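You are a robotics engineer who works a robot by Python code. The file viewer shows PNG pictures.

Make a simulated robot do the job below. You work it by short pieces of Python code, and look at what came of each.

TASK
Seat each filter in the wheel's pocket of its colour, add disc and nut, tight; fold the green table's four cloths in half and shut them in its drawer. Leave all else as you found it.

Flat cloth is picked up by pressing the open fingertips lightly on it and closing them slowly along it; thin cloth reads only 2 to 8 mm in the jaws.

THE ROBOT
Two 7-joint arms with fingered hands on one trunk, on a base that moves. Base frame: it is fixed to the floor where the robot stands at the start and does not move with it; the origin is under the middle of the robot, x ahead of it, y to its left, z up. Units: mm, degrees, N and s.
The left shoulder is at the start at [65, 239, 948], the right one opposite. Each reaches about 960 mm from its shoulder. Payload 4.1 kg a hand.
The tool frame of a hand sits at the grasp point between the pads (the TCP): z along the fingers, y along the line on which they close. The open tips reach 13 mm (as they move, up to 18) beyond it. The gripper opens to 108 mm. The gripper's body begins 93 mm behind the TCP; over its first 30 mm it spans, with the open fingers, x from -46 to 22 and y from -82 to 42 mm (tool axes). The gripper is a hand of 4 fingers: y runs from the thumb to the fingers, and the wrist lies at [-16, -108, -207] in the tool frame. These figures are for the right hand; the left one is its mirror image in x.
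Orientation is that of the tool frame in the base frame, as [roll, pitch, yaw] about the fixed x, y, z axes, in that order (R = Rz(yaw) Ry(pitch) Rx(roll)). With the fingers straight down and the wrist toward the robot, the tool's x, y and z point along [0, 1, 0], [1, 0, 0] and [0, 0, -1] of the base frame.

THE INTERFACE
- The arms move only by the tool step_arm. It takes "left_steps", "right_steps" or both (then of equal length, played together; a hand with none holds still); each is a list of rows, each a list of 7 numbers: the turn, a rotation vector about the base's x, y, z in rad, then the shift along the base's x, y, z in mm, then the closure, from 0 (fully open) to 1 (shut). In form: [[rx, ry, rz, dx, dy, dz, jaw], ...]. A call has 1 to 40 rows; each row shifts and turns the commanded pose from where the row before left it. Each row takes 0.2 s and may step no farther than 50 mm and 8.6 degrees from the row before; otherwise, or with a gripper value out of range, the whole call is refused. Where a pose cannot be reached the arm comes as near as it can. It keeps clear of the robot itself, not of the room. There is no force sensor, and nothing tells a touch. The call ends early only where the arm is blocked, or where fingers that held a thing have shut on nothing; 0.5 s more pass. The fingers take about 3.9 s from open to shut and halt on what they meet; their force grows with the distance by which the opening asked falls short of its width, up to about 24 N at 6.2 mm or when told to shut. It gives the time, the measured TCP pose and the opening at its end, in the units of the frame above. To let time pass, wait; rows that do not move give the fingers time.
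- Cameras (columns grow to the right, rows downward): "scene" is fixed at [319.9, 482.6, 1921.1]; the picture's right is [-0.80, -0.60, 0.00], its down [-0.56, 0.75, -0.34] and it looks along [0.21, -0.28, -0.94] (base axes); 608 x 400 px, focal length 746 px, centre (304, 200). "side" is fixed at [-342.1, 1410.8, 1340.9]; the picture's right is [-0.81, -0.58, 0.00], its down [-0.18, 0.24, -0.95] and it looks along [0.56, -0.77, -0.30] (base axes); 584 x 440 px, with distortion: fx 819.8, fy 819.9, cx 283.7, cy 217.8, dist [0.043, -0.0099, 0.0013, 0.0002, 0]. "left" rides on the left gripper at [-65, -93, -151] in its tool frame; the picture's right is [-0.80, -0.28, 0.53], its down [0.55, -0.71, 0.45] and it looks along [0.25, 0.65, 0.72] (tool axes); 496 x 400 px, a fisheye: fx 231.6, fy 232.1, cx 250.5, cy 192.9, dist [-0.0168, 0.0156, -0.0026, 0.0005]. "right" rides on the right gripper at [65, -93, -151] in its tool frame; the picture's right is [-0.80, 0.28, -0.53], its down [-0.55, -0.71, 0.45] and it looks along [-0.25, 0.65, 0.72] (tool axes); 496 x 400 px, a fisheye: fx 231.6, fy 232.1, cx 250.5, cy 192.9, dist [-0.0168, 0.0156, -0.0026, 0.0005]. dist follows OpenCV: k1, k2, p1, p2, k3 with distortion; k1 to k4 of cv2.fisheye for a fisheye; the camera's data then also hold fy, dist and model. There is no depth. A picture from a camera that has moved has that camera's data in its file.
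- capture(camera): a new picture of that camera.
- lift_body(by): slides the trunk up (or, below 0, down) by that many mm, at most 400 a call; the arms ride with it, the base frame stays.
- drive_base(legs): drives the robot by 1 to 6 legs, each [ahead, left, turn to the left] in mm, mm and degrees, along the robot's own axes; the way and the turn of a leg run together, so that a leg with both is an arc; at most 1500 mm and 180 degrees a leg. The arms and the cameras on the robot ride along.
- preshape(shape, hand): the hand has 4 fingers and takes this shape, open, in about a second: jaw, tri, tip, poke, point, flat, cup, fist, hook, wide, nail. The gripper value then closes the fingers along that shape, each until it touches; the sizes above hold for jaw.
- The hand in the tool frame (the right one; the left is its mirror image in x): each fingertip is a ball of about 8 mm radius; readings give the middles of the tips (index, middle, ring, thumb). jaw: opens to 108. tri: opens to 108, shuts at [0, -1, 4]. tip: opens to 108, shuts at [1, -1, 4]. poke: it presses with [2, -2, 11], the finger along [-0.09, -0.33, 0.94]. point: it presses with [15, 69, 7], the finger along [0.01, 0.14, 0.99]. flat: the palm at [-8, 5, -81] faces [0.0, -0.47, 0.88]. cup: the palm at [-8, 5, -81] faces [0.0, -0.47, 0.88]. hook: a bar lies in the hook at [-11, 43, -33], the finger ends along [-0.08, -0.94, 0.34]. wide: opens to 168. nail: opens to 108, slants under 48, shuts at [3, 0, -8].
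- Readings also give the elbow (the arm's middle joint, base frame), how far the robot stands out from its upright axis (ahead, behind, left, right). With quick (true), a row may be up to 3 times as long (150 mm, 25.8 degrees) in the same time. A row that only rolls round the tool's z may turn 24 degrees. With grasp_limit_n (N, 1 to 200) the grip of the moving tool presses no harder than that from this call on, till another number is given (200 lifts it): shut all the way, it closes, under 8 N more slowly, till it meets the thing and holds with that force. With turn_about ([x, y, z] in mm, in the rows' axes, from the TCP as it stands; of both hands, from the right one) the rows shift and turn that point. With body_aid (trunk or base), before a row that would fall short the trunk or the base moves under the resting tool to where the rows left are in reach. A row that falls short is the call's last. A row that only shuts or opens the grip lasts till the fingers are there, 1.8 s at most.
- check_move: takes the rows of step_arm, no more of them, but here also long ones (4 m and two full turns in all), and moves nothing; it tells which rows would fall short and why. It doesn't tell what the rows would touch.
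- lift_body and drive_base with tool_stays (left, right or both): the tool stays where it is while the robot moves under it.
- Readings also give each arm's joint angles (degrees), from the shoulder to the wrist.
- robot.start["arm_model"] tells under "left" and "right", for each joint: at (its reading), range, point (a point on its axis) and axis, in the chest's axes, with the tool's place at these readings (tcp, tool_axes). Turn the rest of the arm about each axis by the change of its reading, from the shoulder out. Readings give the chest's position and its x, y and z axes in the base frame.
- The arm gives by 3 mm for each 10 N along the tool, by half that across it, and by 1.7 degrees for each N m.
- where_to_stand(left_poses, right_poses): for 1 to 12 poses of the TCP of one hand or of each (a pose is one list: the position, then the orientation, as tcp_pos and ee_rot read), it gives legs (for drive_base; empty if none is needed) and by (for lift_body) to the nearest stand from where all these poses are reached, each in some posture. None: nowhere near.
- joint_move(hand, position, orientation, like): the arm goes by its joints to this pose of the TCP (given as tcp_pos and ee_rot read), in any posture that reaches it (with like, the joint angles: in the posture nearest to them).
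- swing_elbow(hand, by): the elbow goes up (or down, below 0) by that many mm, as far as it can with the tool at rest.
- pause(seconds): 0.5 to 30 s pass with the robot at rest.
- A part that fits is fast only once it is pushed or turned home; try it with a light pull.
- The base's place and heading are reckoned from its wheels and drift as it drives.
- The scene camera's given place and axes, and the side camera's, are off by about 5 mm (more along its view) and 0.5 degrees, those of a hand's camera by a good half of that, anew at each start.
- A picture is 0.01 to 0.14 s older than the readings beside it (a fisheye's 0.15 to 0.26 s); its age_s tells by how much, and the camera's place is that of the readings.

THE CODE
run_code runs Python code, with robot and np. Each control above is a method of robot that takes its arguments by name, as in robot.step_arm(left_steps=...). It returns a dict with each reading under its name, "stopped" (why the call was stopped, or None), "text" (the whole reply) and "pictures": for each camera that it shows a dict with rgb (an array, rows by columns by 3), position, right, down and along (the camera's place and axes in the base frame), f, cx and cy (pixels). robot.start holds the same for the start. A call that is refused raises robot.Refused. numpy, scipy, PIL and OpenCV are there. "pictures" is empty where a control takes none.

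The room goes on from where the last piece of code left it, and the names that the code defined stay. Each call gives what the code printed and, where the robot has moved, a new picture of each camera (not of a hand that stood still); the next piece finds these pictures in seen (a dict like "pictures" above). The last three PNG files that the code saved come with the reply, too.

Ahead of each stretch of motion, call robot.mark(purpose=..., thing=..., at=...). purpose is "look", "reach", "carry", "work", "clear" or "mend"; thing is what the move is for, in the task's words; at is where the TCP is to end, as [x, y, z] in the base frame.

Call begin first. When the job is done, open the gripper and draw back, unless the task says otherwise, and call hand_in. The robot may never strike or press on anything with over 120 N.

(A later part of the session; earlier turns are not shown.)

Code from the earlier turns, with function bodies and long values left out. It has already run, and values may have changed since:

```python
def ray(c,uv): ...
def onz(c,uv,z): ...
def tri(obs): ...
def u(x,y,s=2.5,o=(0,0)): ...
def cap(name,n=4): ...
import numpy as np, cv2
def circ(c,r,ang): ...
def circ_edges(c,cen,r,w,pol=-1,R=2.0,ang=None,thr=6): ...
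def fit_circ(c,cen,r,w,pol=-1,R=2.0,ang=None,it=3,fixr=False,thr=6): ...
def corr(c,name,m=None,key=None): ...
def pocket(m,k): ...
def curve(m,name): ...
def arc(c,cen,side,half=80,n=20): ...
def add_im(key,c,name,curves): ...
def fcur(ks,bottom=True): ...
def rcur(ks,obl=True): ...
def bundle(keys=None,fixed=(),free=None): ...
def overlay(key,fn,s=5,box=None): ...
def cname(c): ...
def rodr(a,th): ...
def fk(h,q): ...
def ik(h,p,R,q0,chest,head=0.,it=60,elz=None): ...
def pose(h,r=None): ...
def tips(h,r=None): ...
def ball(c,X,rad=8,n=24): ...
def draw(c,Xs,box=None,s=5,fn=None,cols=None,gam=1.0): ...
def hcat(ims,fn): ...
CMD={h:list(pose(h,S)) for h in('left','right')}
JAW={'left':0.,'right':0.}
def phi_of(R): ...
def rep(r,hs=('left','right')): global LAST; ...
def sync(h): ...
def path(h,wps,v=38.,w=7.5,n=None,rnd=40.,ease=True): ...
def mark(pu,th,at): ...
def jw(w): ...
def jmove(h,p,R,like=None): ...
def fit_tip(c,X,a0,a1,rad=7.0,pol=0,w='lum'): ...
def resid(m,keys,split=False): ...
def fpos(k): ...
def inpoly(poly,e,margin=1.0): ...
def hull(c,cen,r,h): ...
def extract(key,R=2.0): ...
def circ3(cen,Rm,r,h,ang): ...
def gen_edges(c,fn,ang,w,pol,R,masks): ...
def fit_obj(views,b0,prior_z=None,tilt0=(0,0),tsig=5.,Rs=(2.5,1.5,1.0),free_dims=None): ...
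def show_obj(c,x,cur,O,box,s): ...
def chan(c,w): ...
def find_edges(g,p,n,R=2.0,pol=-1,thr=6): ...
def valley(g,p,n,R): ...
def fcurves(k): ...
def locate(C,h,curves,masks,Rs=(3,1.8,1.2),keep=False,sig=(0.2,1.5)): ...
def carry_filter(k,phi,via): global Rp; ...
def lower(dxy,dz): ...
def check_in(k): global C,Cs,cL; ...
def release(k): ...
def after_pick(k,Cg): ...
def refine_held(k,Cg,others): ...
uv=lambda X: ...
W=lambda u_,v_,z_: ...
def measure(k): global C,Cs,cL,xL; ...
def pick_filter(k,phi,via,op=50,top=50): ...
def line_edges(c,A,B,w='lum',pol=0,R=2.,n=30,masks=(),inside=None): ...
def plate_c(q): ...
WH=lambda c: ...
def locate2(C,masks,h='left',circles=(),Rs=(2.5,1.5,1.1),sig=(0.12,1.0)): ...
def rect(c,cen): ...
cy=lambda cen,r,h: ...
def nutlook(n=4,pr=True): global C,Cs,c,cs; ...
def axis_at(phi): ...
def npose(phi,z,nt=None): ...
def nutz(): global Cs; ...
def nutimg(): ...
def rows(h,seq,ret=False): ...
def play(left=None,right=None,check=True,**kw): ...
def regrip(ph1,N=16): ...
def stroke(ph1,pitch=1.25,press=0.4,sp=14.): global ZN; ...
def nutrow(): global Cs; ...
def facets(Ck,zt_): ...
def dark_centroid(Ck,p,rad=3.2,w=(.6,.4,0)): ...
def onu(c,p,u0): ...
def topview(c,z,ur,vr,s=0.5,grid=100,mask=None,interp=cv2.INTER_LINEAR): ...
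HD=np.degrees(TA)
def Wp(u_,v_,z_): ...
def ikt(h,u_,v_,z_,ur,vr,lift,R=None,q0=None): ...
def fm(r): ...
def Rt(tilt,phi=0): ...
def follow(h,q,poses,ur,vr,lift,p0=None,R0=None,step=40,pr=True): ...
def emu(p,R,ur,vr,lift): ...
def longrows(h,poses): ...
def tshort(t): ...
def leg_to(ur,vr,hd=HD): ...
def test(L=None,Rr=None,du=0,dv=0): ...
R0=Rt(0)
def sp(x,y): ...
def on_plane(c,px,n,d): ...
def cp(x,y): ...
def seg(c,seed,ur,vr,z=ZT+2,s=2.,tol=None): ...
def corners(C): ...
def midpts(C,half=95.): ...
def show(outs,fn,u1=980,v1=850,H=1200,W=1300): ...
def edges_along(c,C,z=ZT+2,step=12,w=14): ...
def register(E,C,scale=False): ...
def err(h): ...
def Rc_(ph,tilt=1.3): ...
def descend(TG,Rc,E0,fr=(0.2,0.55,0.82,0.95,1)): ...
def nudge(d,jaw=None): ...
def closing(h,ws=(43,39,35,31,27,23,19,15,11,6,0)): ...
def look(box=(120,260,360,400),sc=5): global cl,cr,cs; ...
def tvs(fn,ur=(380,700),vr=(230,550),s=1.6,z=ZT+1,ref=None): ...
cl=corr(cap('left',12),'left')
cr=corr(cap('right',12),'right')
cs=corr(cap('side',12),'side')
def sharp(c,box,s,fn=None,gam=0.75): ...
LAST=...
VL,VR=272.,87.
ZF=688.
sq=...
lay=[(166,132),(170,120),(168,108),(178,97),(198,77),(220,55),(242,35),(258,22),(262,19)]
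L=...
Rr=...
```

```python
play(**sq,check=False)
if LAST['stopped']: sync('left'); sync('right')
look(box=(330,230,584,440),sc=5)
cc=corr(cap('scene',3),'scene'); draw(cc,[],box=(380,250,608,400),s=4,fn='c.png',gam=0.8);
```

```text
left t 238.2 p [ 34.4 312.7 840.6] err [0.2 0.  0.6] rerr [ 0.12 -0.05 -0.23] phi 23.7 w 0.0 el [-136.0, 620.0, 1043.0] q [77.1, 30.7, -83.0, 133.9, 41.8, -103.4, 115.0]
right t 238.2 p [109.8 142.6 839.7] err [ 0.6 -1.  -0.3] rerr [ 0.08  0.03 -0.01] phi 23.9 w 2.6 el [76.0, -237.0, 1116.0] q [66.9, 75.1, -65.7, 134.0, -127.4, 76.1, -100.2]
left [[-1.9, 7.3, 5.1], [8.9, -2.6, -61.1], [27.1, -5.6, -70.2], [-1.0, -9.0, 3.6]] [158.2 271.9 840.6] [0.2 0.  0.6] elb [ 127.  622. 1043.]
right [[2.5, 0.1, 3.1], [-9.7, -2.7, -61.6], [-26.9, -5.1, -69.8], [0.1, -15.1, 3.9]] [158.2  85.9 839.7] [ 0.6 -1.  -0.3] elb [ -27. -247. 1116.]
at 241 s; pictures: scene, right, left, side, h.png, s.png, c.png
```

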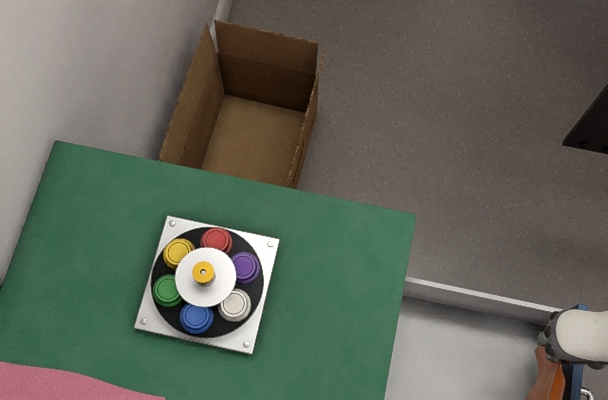

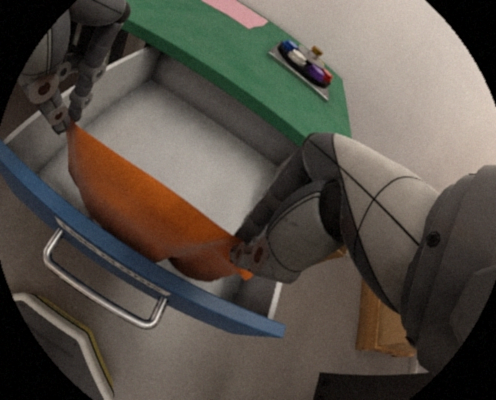

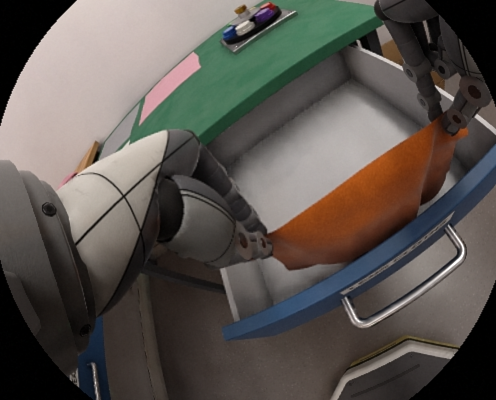

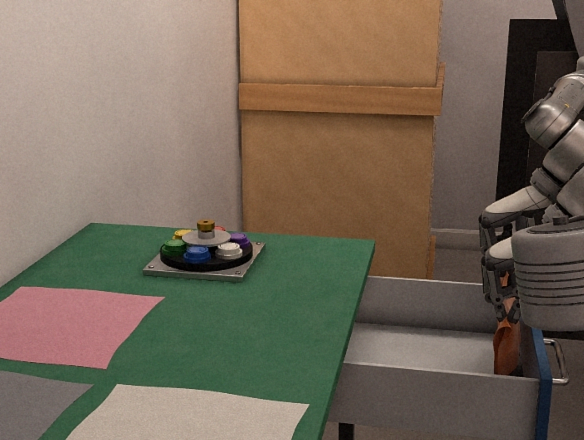

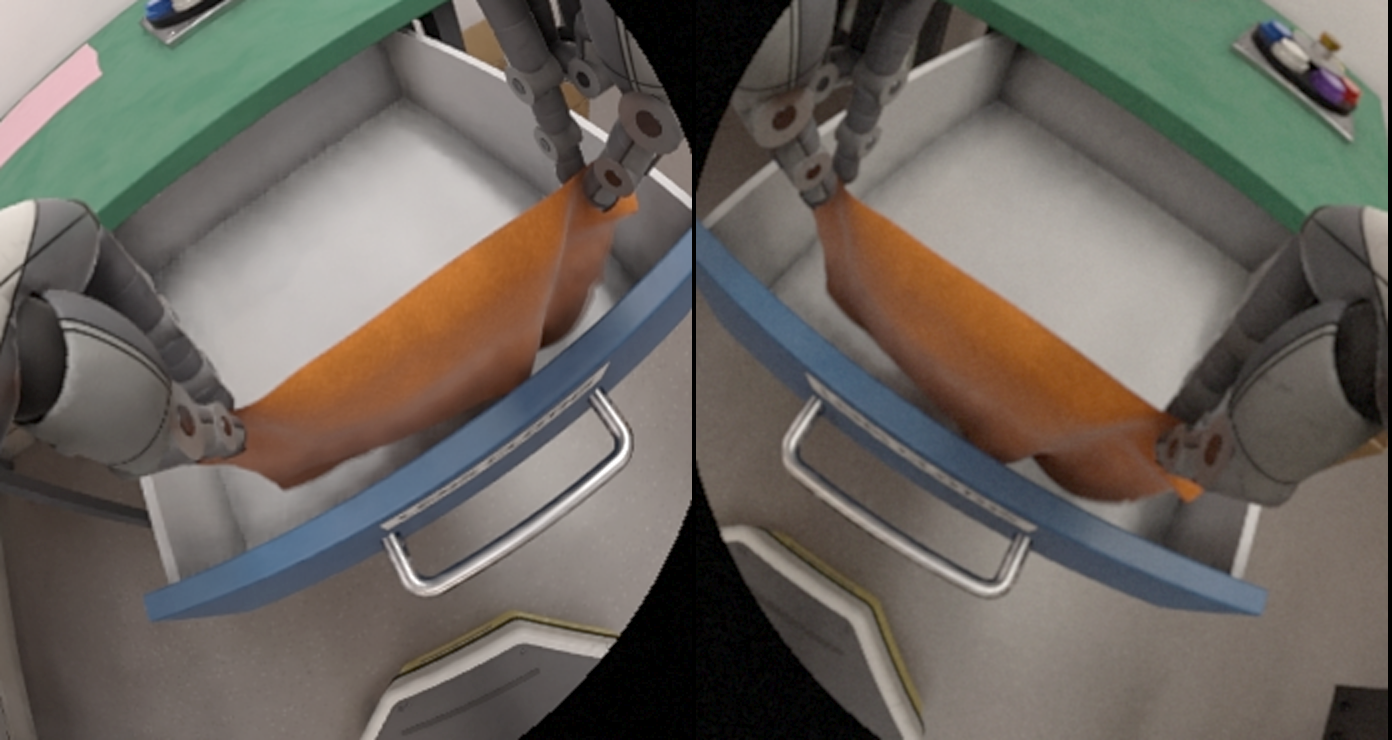

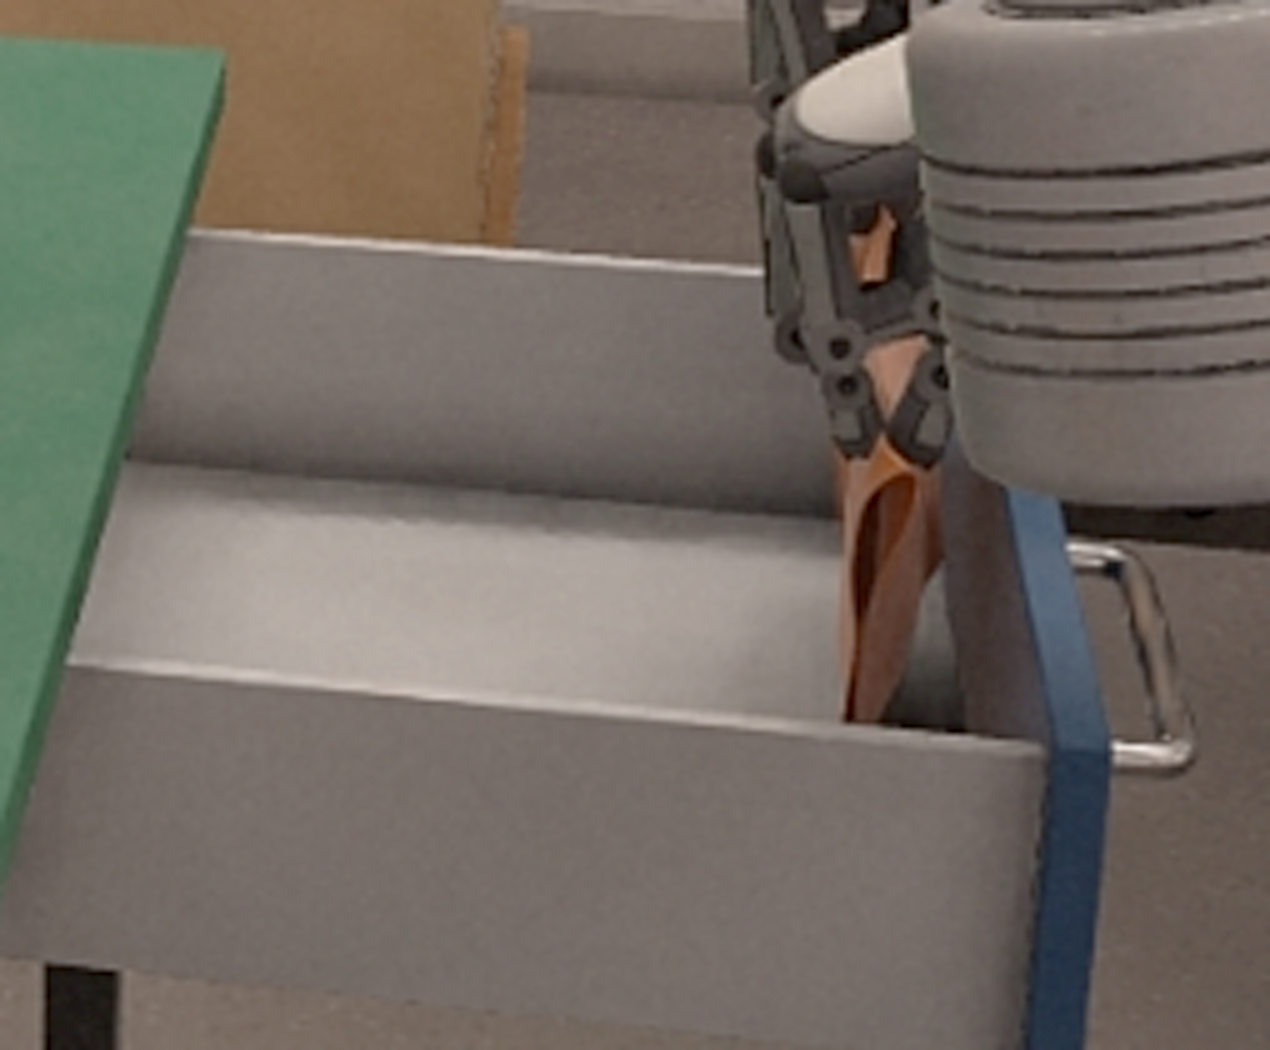

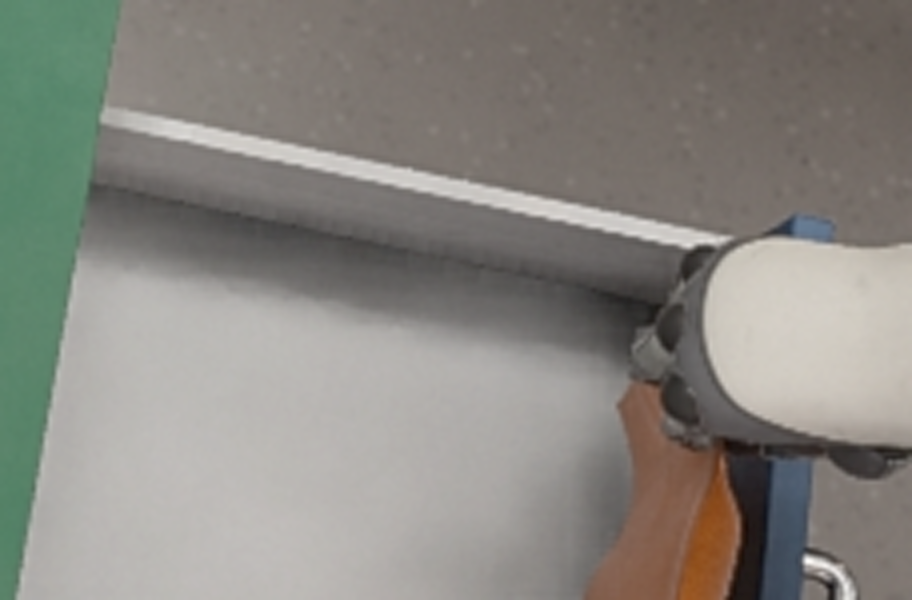

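```python
def layrows(lst,z0=ZF,jaw=1.0,R=None): return {h:[(Wp(a,v_,z0+4+b),Rt(0) if R is None else R,jaw) for a,b in lst] for h,v_ in (('left',VL),('right',VR))}
play(**layrows([(161,140),(168,130),(174,120),(175,110),(177,102)]),check=False)
if LAST['stopped']: sync('left'); sync('right')
def look2():
    global cl,cr,cs,cc
    for h in ('left','right'): print(h,LAST[h+'_fingertips'][0],LAST[h+'_fingertips'][3],uv(pose(h)[0]).round(1),err(h).round(1),'elb',uv(np.array(LAST[h+'_elbow'])).round())
    cl=corr(cap('left',4),'left'); cr=corr(cap('right',4),'right'); cs=corr(cap('side',4),'side'); cc=corr(cap('scene',4),'scene')
    hcat([draw(cl,[],box=(200,50,496,350),s=2.5,gam=0.7),draw(cr,[],box=(0,50,296,350),s=2.5,gam=0.7)],'h.png')
    hcat([draw(cs,[],box=(370,270,550,400),s=4.5,gam=0.7),draw(cc,[],box=(420,270,590,400),s=4.5,gam=0.7)],'s.png')
look2()
```

```text
left t 244.8 p [ 51.5 320.2 793.8] err [-0.1 -0.2 -0.2] rerr [ 0.08  0.05 -0.23] phi 23.7 w 0.0 el [-144.0, 621.0, 1014.0] q [73.2, 30.1, -87.1, 128.4, 35.3, -98.6, 112.7]
right t 244.8 p [126.9 150.2 793.5] err [ 0.3 -1.1 -0.5] rerr [ 0.08  0.03 -0.01] phi 23.9 w 2.6 el [81.0, -228.0, 1087.0] q [62.7, 71.6, -68.2, 129.6, -133.9, 73.1, -100.5]
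left [-1.9, 7.3, 5.1] [-1.0, -9.0, 3.6] [176.8 271.9 793.8] [-0.1 -0.2 -0.2] elb [ 120.  626. 1014.]
right [2.5, 0.1, 3.1] [0.1, -15.1, 3.9] [176.9  85.9 793.5] [ 0.3 -1.1 -0.5] elb [ -18. -241. 1087.]
at 247 s; pictures: scene, right, left, side, h.png, s.png
```

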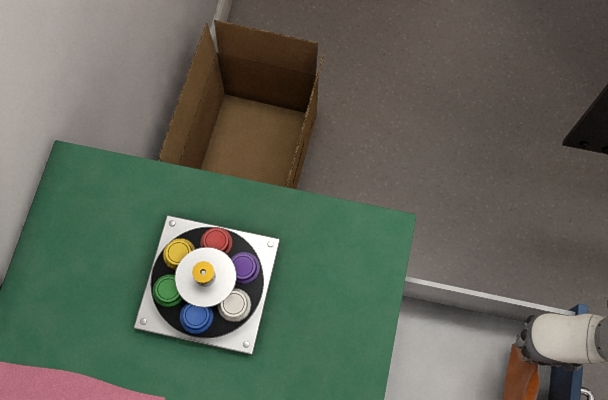

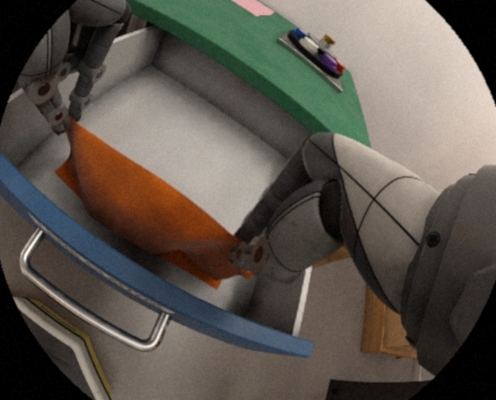

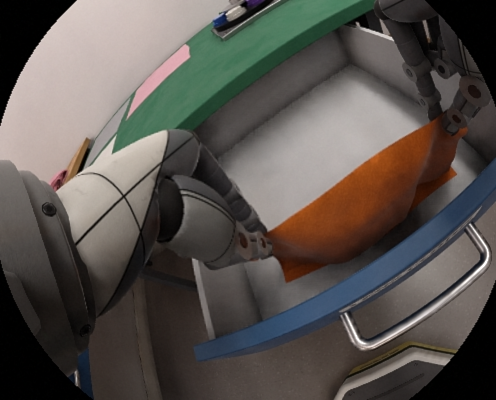

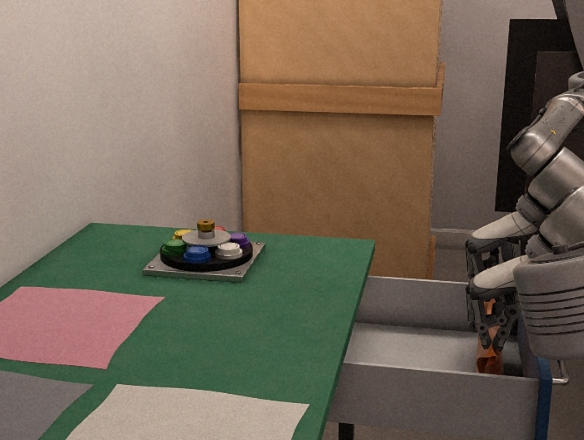

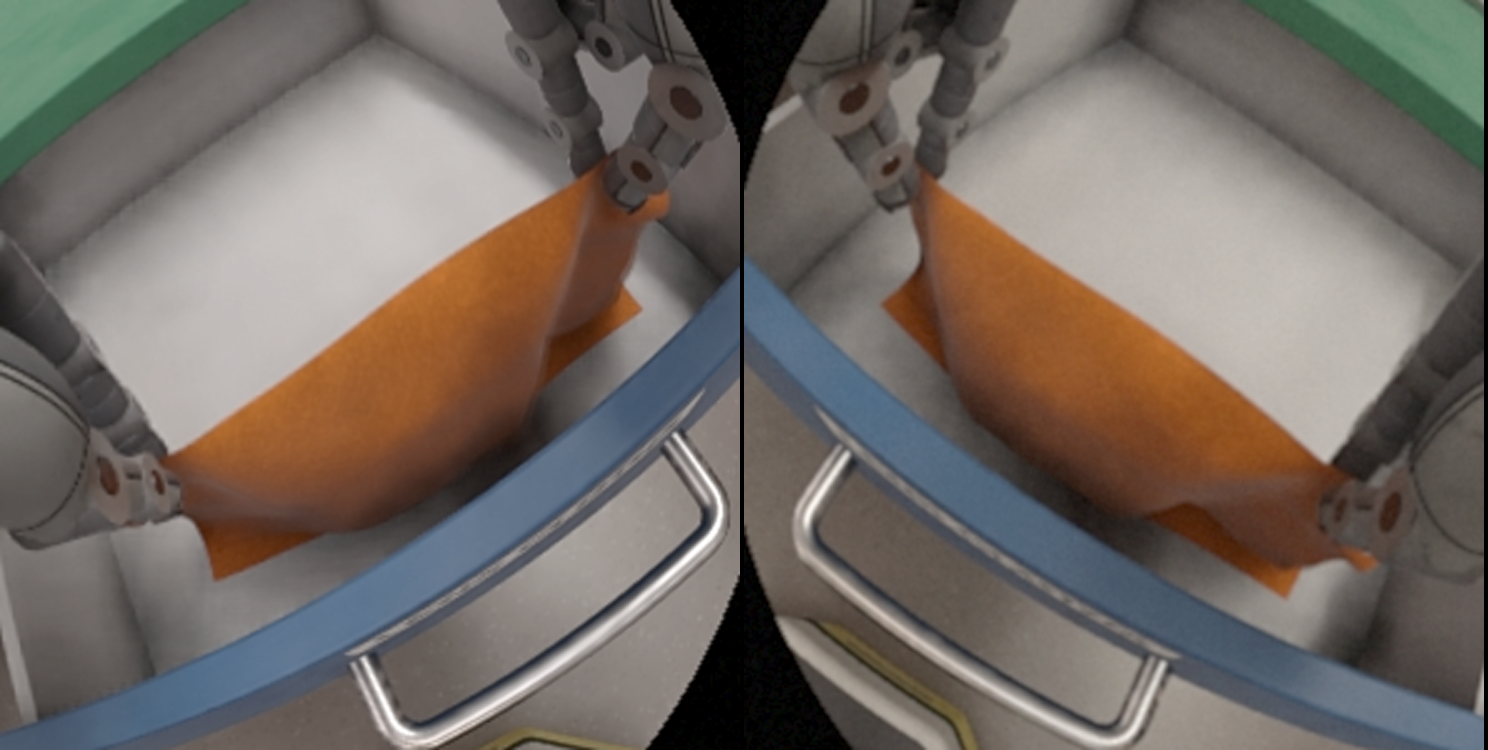

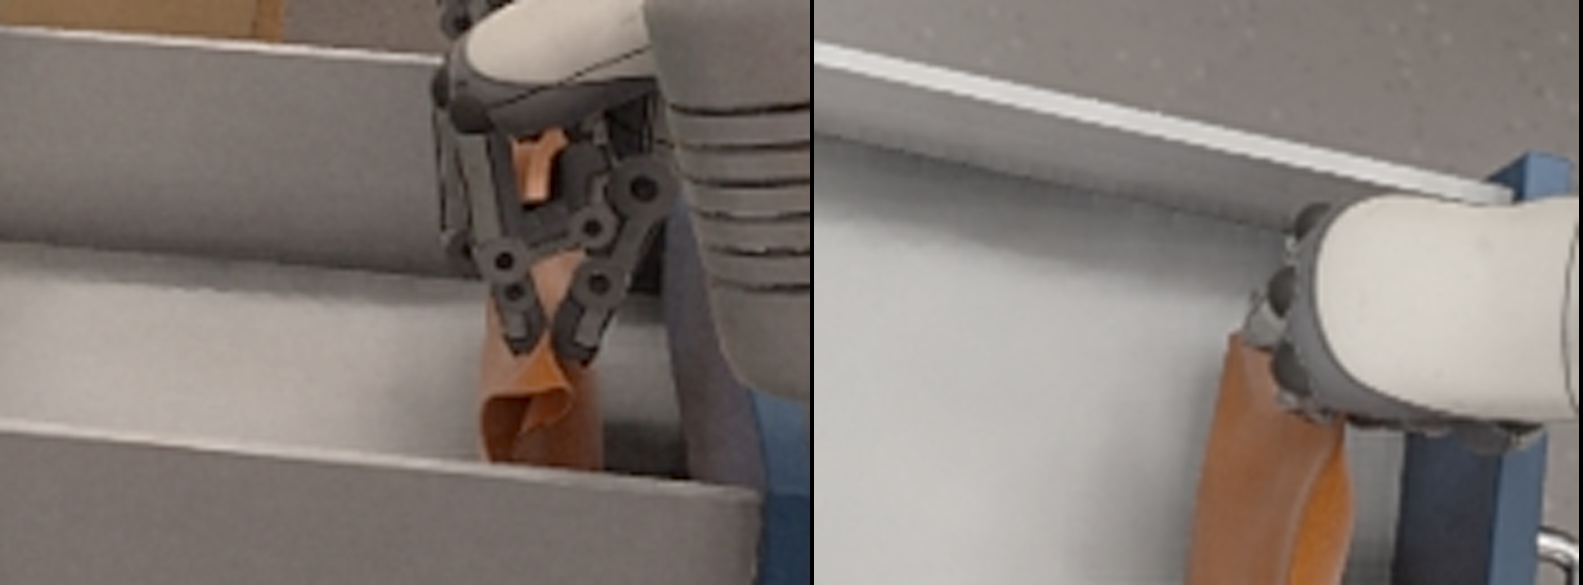

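```python
for c,pts in ((cl,[(286.8,282),(456,173.2)]),(cr,[((883-744)/2.5,50+303/2.5),((1286-744)/2.5,50+597/2.5)])):
    for p in pts: print(on_plane(c,p,np.array([0,0,1.]),ZF-1).round(1))
print('back wall',on_plane(cl,(200+376/2.5,50+40/2.5),np.array([0,0,1.]),686).round(1),on_plane(cr,((1120-744)/2.5,50+42/2.5),np.array([0,0,1.]),686).round(1))
```

```text
[168.  297.8 687. ]
[159.2  53.8 687. ]
[167.7 297.4 687. ]
[157.9  54.7 687. ]
back wall [440.9  13.8 686. ] [439.1 344.6 686. ]
at 247 s; pictures: none, as the robot has not moved
```

```python
play(**layrows([(184,99),(196,94),(212,83),(232,66),(250,47),(264,31),(271,21),(273,19)]),check=False)
if LAST['stopped']: sync('left'); sync('right')
look2()
def tvd(fn,z=ZF+2,ur=(100,400),vr=(0,345),s=1.5):
    ims=[(255*(topview(c,z,ur,vr,s=s,grid=20)/255.)**0.65).astype(np.uint8) for c in (cl,cr,cc)]; hcat(ims,fn)
tvd('tv.png')
```

```text
left t 250.8 p [139.1 359.1 711.3] err [-0.3 -0.2  0.3] rerr [ 0.08  0.05 -0.23] phi 23.7 w 0.0 el [-148.0, 613.0, 986.0] q [69.7, 28.1, -91.3, 106.6, 30.0, -80.5, 104.4]
right t 250.8 p [214.5 189.3 710.5] err [ 0.2 -0.9 -0.5] rerr [ 0.08  0.03 -0.01] phi 23.9 w 1.8 el [98.0, -184.0, 1035.0] q [59.2, 61.6, -71.7, 107.2, -138.7, 61.3, -108.6]
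left [-1.9, 7.3, 5.1] [-1.0, -9.0, 3.6] [272.7 271.9 711.3] [-0.3 -0.2  0.3] elb [113. 620. 986.]
right [2.5, 0.1, 3.1] [0.5, -14.5, 3.3] [272.8  86.2 710.5] [ 0.2 -0.9 -0.5] elb [  15. -208. 1035.]
at 252 s; pictures: scene, right, left, side, h.png, s.png, tv.png
```

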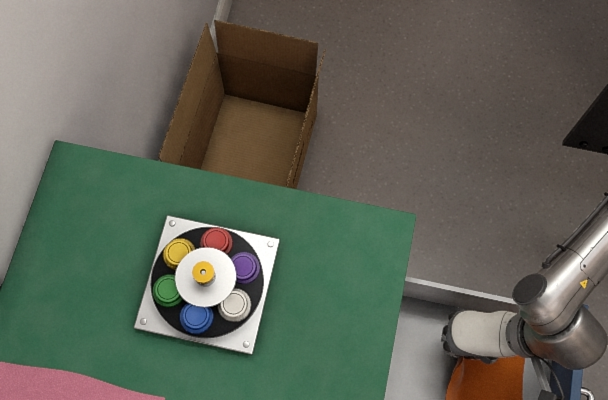

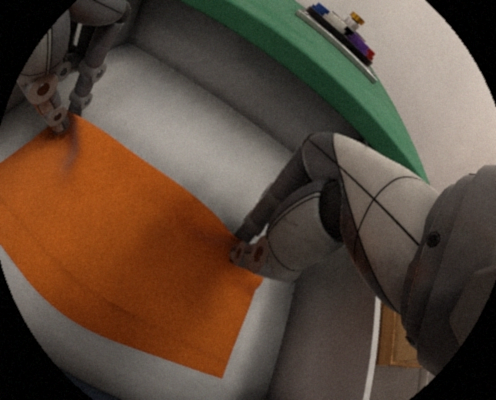

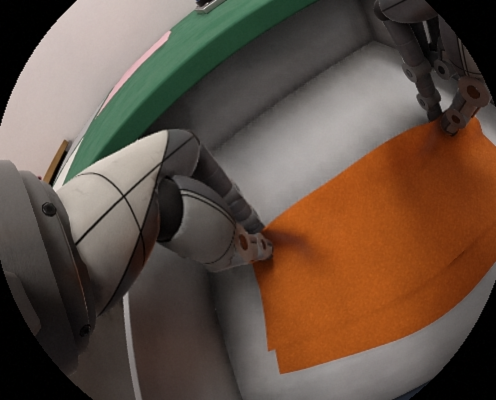

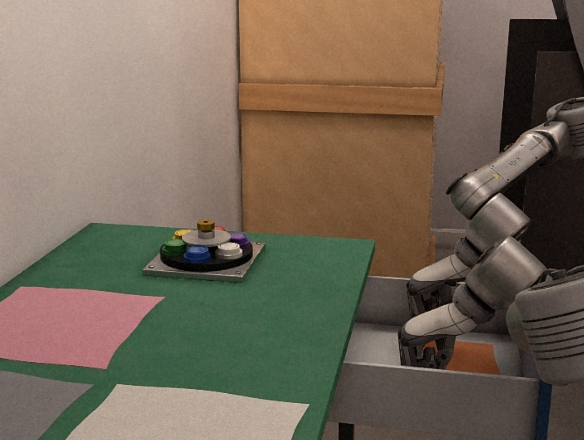

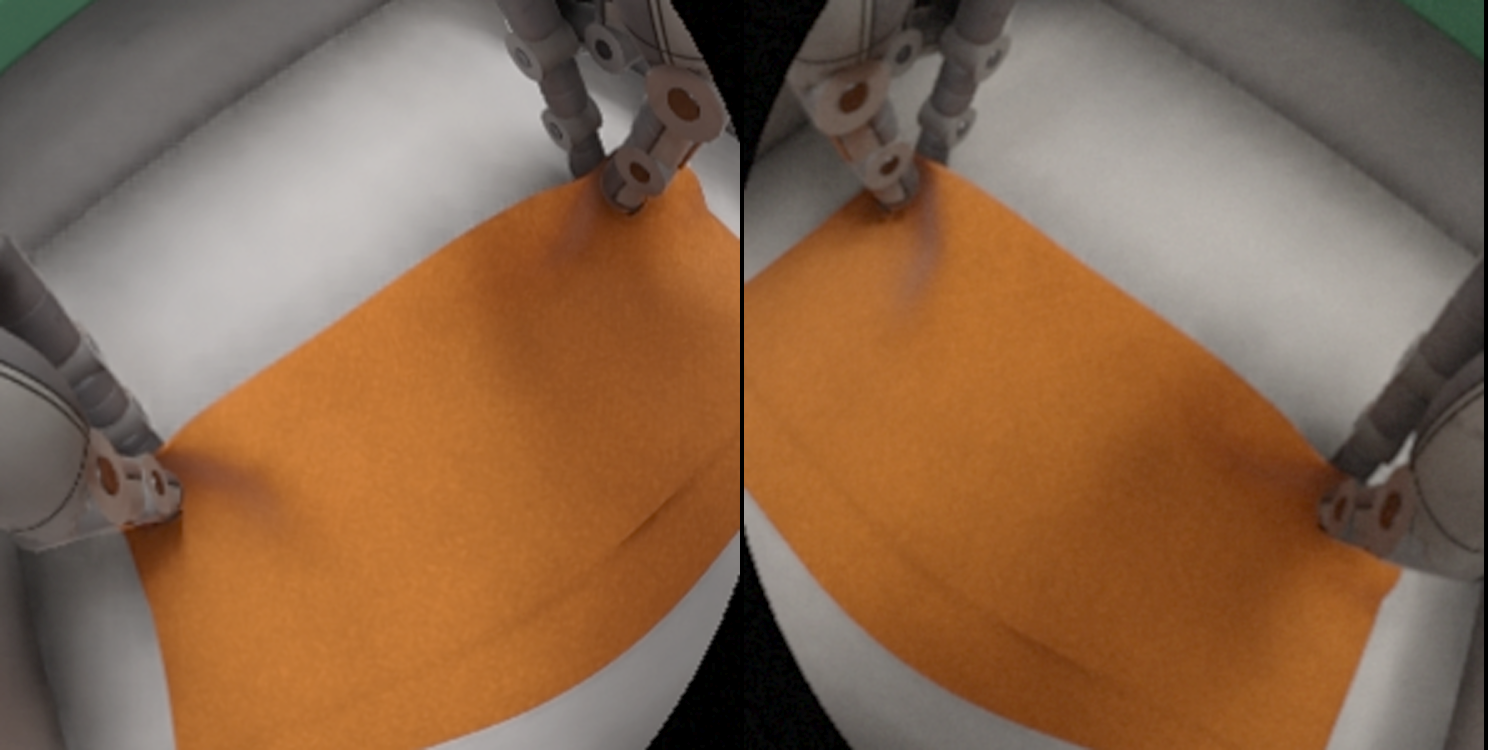

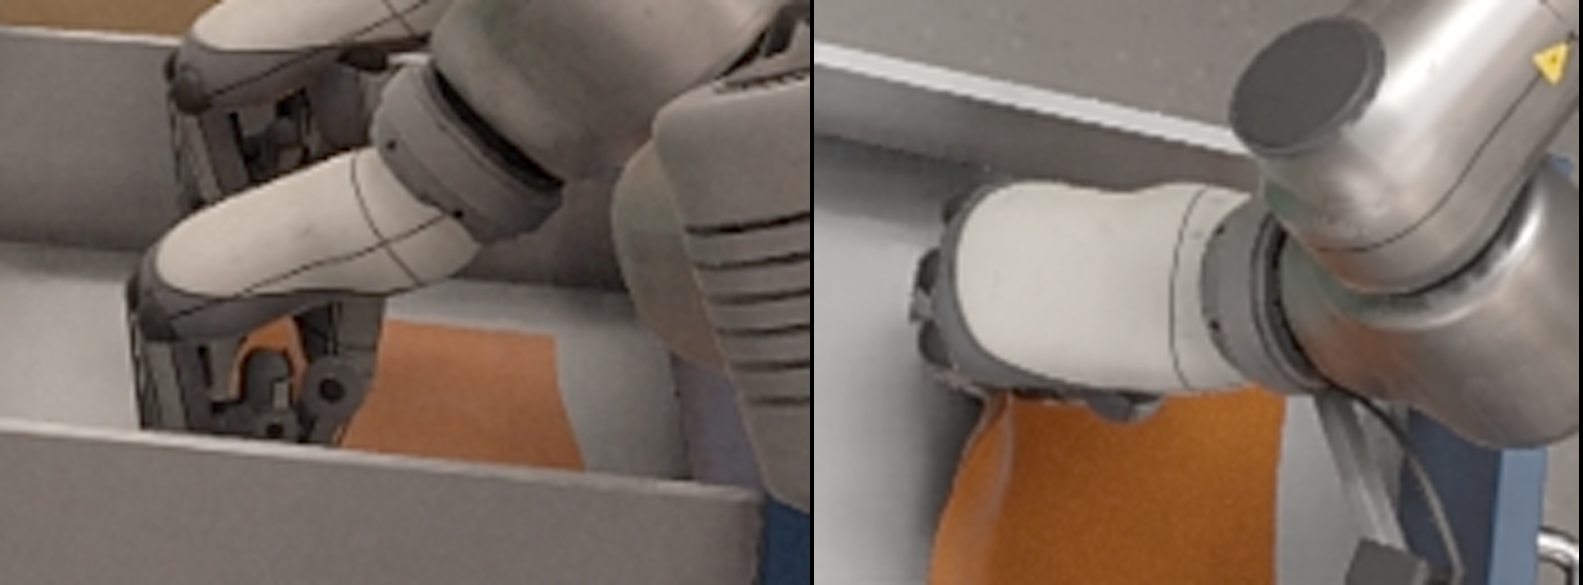

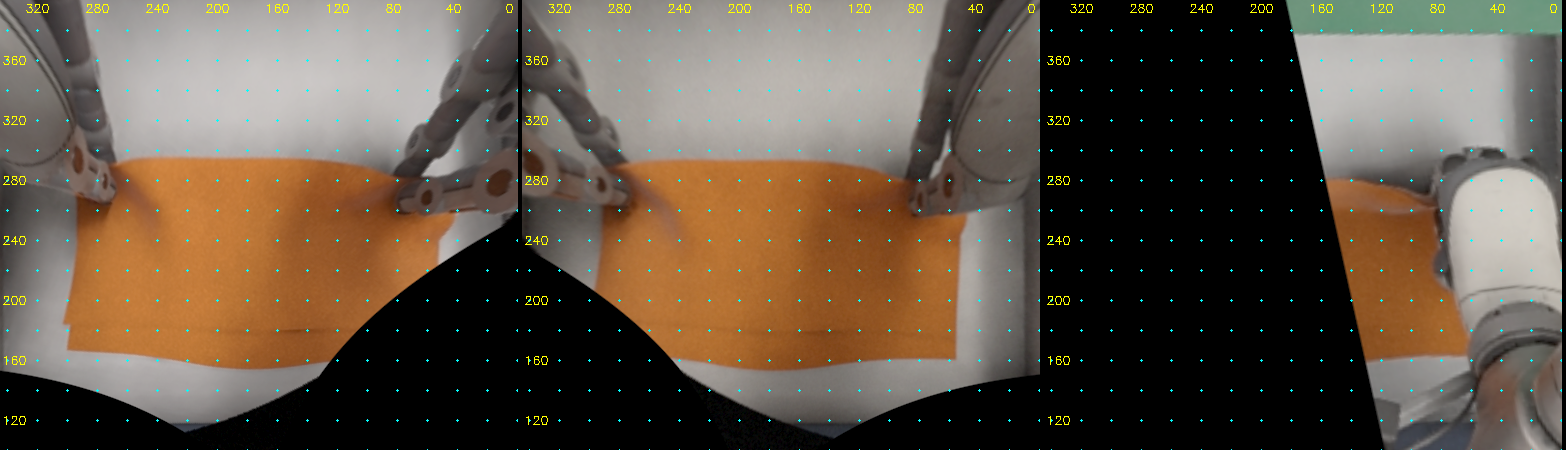

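```python
mark('clear','orange cloth',Wp(290,VL,865))
sq={}
for h,v_ in (('left',VL),('right',VR)):
    p=CMD[h][0].copy(); JAW[h]=jw(26)
    sq[h]=[(p,Rt(0),jw(26)),(Wp(281,v_,713),Rt(0),jw(26)),(Wp(289,v_,720),Rt(0),jw(26)),(Wp(292,v_,740),Rt(0),jw(28)),(Wp(292,v_,775),Rt(0),jw(32)),(Wp(292,v_,815),Rt(0),jw(36)),(Wp(294,v_,850),Rt(0),jw(40)),(Wp(298,v_,868),Rt(0),jw(42))]
play(**sq)
if LAST['stopped']: sync('left'); sync('right')
look2(); tvd('tv.png')
```

```text
left t 255.3 p [162.2 368.7 868.1] err [ 0.  -0.7  0.1] rerr [ 0.12 -0.05 -0.23] phi 23.7 w 42.7 el [-135.0, 626.0, 1084.0] q [82.5, 33.4, -80.3, 112.4, 47.4, -87.0, 98.3]
right t 255.3 p [237.4 199.  867.5] err [ 0.2 -1.3 -0.5] rerr [ 0.08  0.03 -0.01] phi 23.9 w 39.6 el [101.0, -189.0, 1117.0] q [72.5, 67.8, -66.1, 107.7, -119.7, 68.8, -118.3]
left [0.1, 29.5, 3.6] [2.2, -28.7, 2.7] [297.7 271.4 868.1] [ 0.  -0.7  0.1] elb [ 130.  627. 1084.]
right [0.3, 28.5, 4.9] [-1.5, -28.8, 2.4] [297.7  85.7 867.5] [ 0.2 -1.3 -0.5] elb [  16. -214. 1117.]
at 255 s; pictures: scene, right, left, side, h.png, s.png, tv.png
```

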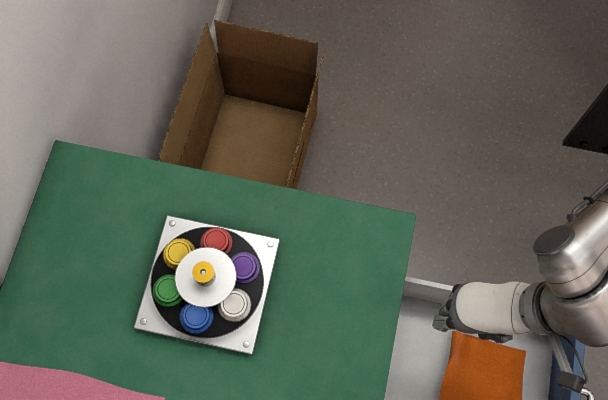

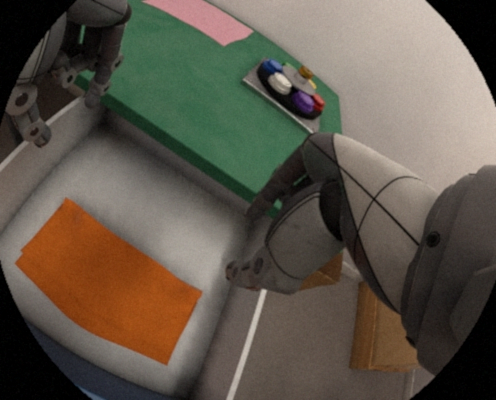

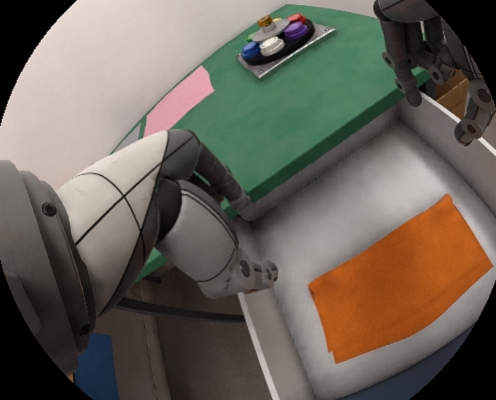

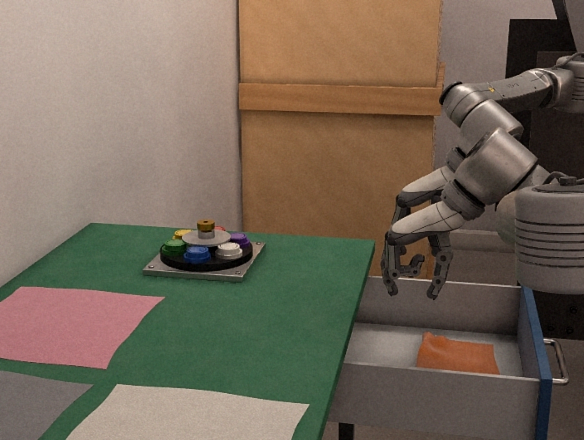

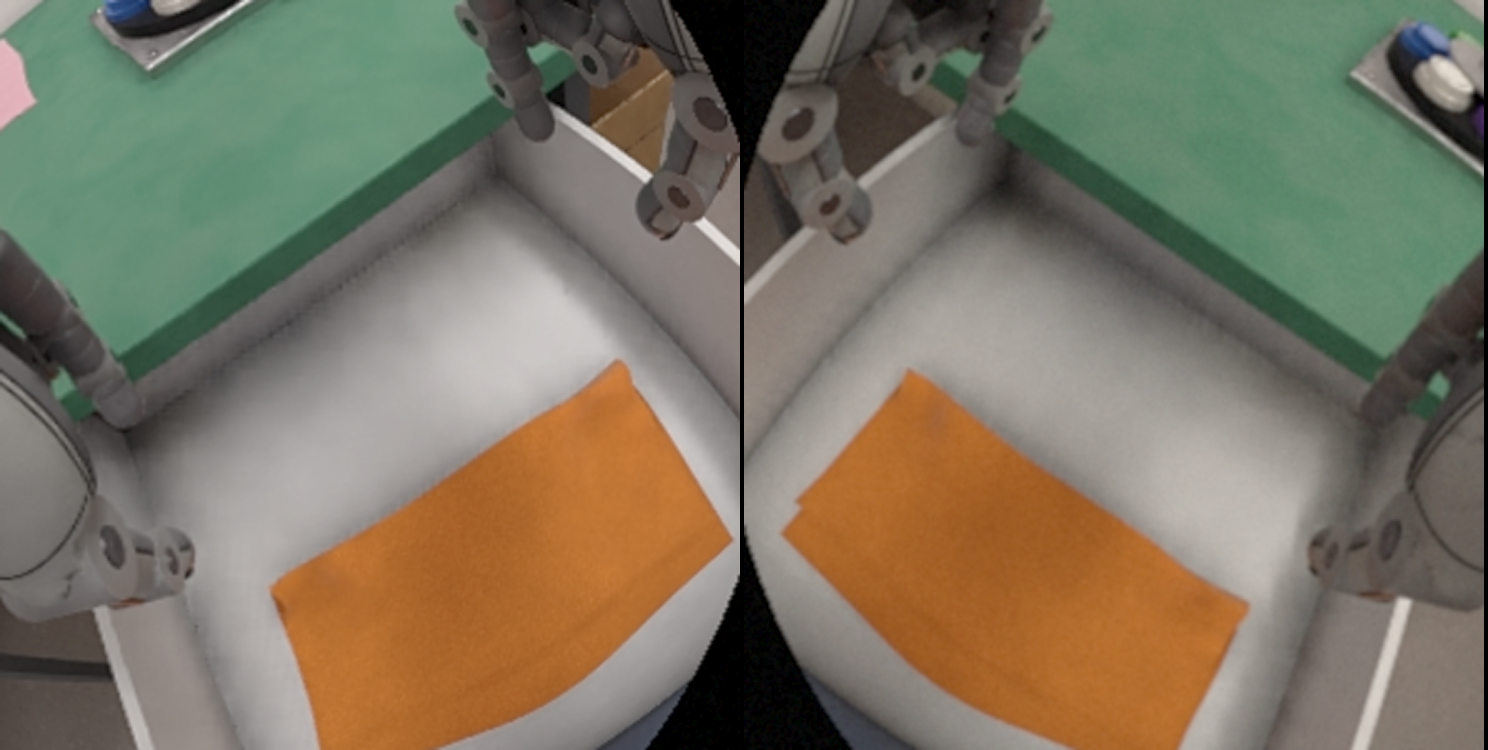

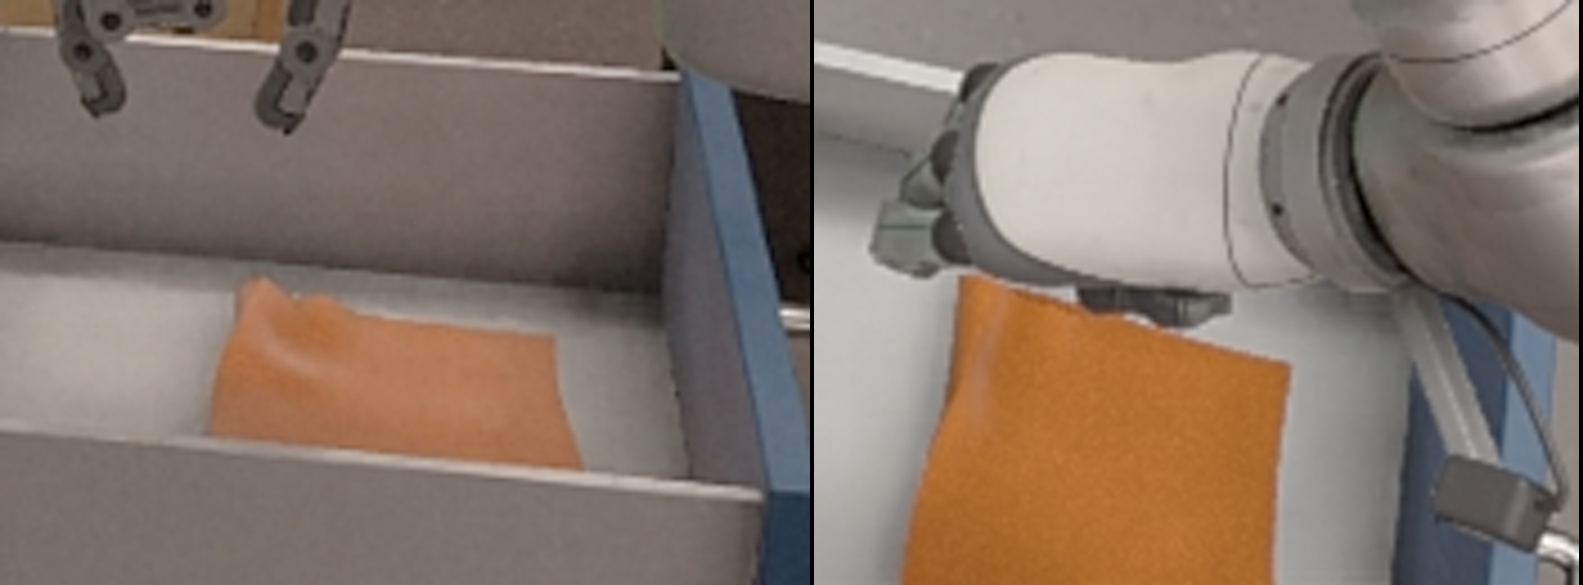

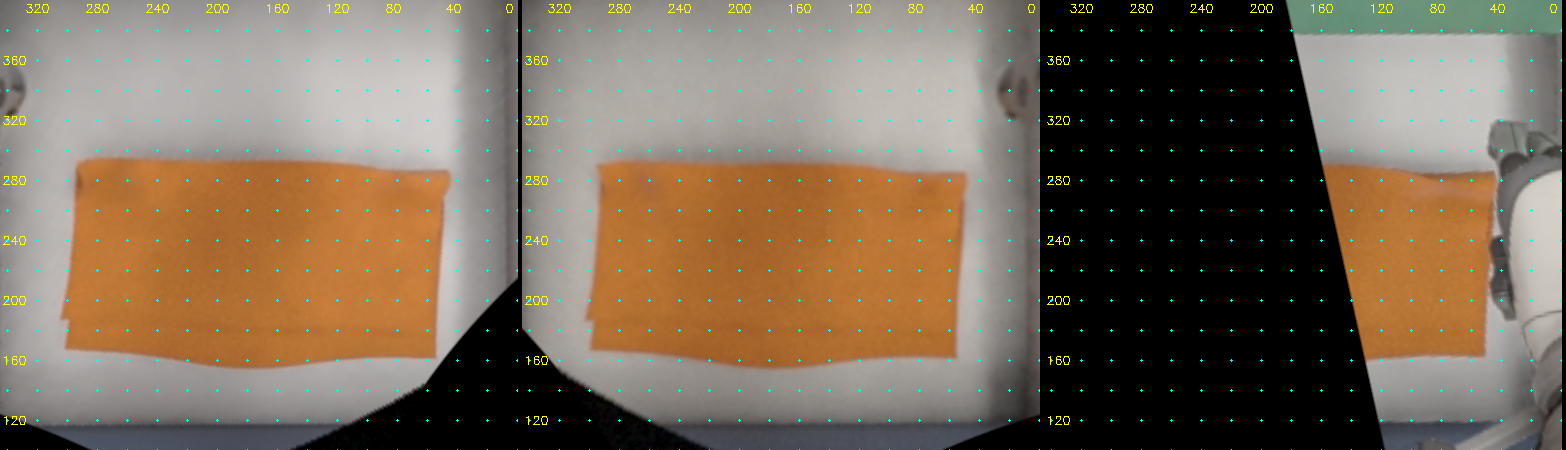

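```python
def here():
    x,y,h=LAST['robot x, y, heading']; p=uv(np.array([x,y,0.])); return p[0],p[1],h
print(here())
def plan_test(st,pl,pr,ph=0):
    u0,v0,_=here(); d=Wp(st[0]-u0,st[1]-v0,0); Rc=Rc_(ph,2.5); out=[]
    for h,p,v_ in (('left',pl,VL),('right',pr,VR)):
        P=Wp(*p,0)-d
        out.append([(Wp(340,v_+60,890),R0),(P+[0,0,892],Rc),(P+[0,0,832],Rc),(P+[0,0,975],R0),(Wp(215,v_,940),R0),(Wp(150,v_,850),R0),(Wp(280,v_,720),R0)])
    t=test(*out)
    qs=[]
    for h,o in zip(('left','right'),out):
        print(h); follow(h,np.array(LAST[h+'_joint angles']),o[:4],u0,v0,140)
    return t
print(plan_test((-270,510),(544,764),(544,574)))
print(plan_test((30,500),(832,767),(825,577),-2))
print(plan_test((-10,304),(829,485),(832,295),1))
```

```text
(np.float64(-333.71654428381663), np.float64(304.3169861694667), 24.2)
left
    [340. 332. 890.] q [ 84.  42. -82. 110.  51. -79.  92.] worst 32 err 0.0 elb [ 118.  671. 1117.]
    [480. 558. 892.] q [ 77.  55. -76.  86.  58. -57.  59.] worst 36 err 0.0 elb [  73.  757. 1103.]
    [480. 558. 832.] q [ 71.  52. -75.  84.  52. -55.  60.] worst 58 err 0.0 elb [  73.  754. 1063.]
    [480. 558. 975.] q [ 82.  55. -70.  84.  67. -67.  51.] worst 48 err 0.0 elb [  78.  747. 1138.]
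right
    [340. 147. 890.] q [  87.   58.  -80.   97. -115.   65. -115.] worst 40 err 0.0 elb [  68. -151. 1161.]
    [480. 368. 892.] q [  98.   17.  -91.   42. -102.   56. -127.] worst 40 err 0.0 elb [ 138.  115. 1152.]
    [480. 368. 832.] q [  94.   15.  -94.   40. -103.   52. -125.] worst 38 err 0.0 elb [ 139.  123. 1120.]
    [480. 368. 975.] q [ 103.   18.  -88.   36.  -94.   63. -136.] worst 34 err 0.0 elb [ 131.  125. 1190.]
every row is in reach
left
    [340. 332. 890.] q [ 84.  42. -82. 110.  51. -79.  92.] worst 32 err 0.0 elb [ 118.  671. 1117.]
    [468. 571. 892.] q [ 76.  58. -76.  89.  59. -56.  57.] worst 35 err 0.0 elb [  61.  773. 1105.]
    [468. 571. 832.] q [ 69.  55. -75.  87.  52. -53.  58.] worst 55 err 0.0 elb [  61.  770. 1065.]
    [468. 571. 975.] q [ 81.  58. -70.  87.  67. -67.  51.] worst 48 err 0.0 elb [  67.  762. 1139.]
right
    [340. 147. 890.] q [  87.   58.  -80.   97. -115.   65. -115.] worst 40 err 0.0 elb [  68. -151. 1161.]
    [461. 381. 892.] q [  99.   17.  -92.   46. -104.   59. -120.] worst 40 err 0.0 elb [ 136.  119. 1161.]
    [461. 381. 832.] q [  96.   15.  -95.   45. -105.   54. -118.] worst 38 err 0.0 elb [ 138.  126. 1129.]
    [461. 381. 975.] q [ 104.   19.  -89.   42.  -95.   64. -131.] worst 39 err 0.0 elb [ 129.  121. 1199.]
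every row is in reach
left
    [340. 332. 890.] q [ 84.  42. -82. 110.  51. -79.  92.] worst 32 err 0.0 elb [ 118.  671. 1117.]
    [505. 485. 892.] q [ 80.  45. -78.  79.  57. -60.  62.] worst 38 err 0.0 elb [ 107.  697. 1100.]
    [505. 485. 832.] q [ 74.  42. -77.  77.  51. -57.  63.] worst 56 err 0.0 elb [ 106.  693. 1058.]
    [505. 485. 975.] q [ 85.  45. -72.  76.  65. -68.  53.] worst 47 err 0.0 elb [ 111.  686. 1136.]
right
    [340. 147. 890.] q [  87.   58.  -80.   97. -115.   65. -115.] worst 40 err 0.0 elb [  68. -151. 1161.]
    [508. 295. 892.] q [  95.   24.  -89.   42. -100.   53. -136.] worst 36 err 0.0 elb [ 141.   65. 1146.]
    [508. 295. 832.] q [  91.   22.  -92.   41. -102.   49. -134.] worst 38 err 0.0 elb [ 143.   72. 1115.]
    [508. 295. 975.] q [ 100.   24.  -87.   36.  -93.   61. -143.] worst 29 err 0.0 elb [ 135.   79. 1185.]
every row is in reach
at 255 s; pictures: scene, side
```

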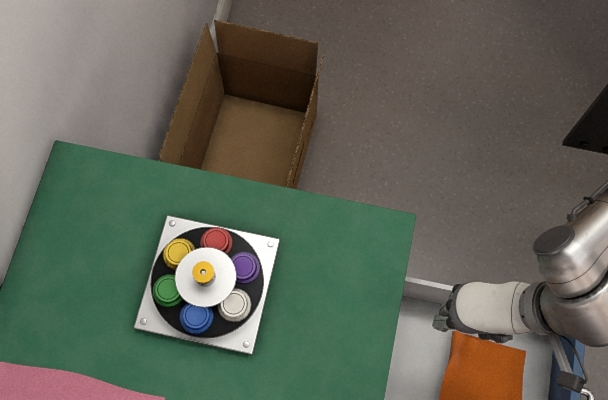

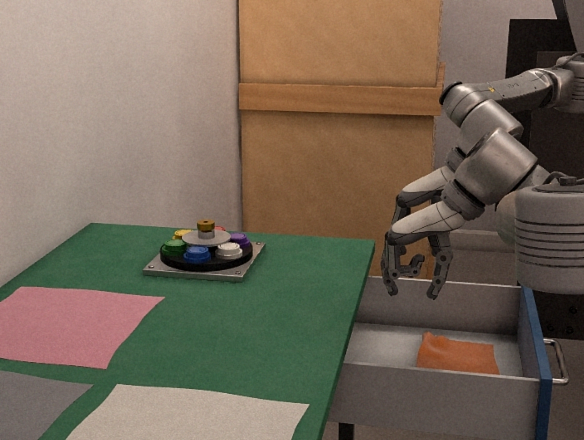

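```python
def to_hover(st,pl,pr,ph,name,w=68):
    u0,v0,_=here(); d=Wp(st[0]-u0,st[1]-v0,0); Rc=Rc_(ph,2.5); sq={}
    mark('reach',name,Wp(*pl,833))
    for h,p in (('left',pl),('right',pr)):
        c0=uv(CMD[h][0]); P=Wp(*p,895)-d; mid=(CMD[h][0]+P)/2; mid[2]=900
        sq[h]=path(h,[(mid,Rc_(ph/2,1.2),jw(w)),(P,Rc,jw(w))],n=10)
    play(**sq)
    assert not LAST['stopped']
    drive_to(st)
def drive_to(st):
    global LAST
    E={h:err(h) for h in ('left','right')}; ER={h:pose(h)[1]@CMD[h][1].T for h in ('left','right')}
    h0=LAST['robot x, y, heading'][2]
    lg=leg_to(*st,hd=h0 if abs(h0-HD)<1.0 else HD); r=robot.drive_base(legs=[lg]); LAST=r
    sync('left'); sync('right')
    print(lg,'stopped',r['stopped'],'t',r['t'],np.round(here(),1),r['chest position'])
    for h in ('left','right'): print(h,uv(pose(h)[0]).round(1),r[h+'_gripper_width'],r[h+'_fingertips'][0],r[h+'_fingertips'][3],'elb',uv(np.array(r[h+'_elbow'])).round(),'E before',E[h].round(1))
to_hover((-10,304),(829,485),(832,295),1.1,'pink cloth')
```

```text
left t 258.5 p [265.3 647.7 894.8] err [ 0.  -0.7 -0.2] rerr [ 0.04  0.15 -0.11] phi 24.9 w 69.3 el [-188.0, 683.0, 1101.0] q [80.6, 45.1, -77.0, 80.2, 56.2, -61.3, 62.6]
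right t 258.5 p [345.2 477.  894.7] err [ 0.2  1.1 -0.3] rerr [0.04 0.14 0.  ] phi 25.0 w 71.9 el [110.0, 104.0, 1107.0] q [87.2, 24.8, -66.3, 46.2, -120.2, 63.1, -137.6]
[323.7, -2.0, 0.0] stopped None t 261.7 [ -6.2 304.5  24.4] [-121.7, 279.1, 1086.5]
left [835.  484.5 895.1] 69.3 [0.1, 40.5, 3.3] [4.7, -42.2, 3.2] elb [ 434.  699. 1101.] E before [ 0.  -0.7 -0.2]
right [838.1 295.8 894.2] 71.9 [0.1, 42.4, 4.6] [-3.9, -41.5, 3.3] elb [ 472.   50. 1107.] E before [ 0.2  1.1 -0.3]
at 262 s; pictures: scene, right, left, side
```

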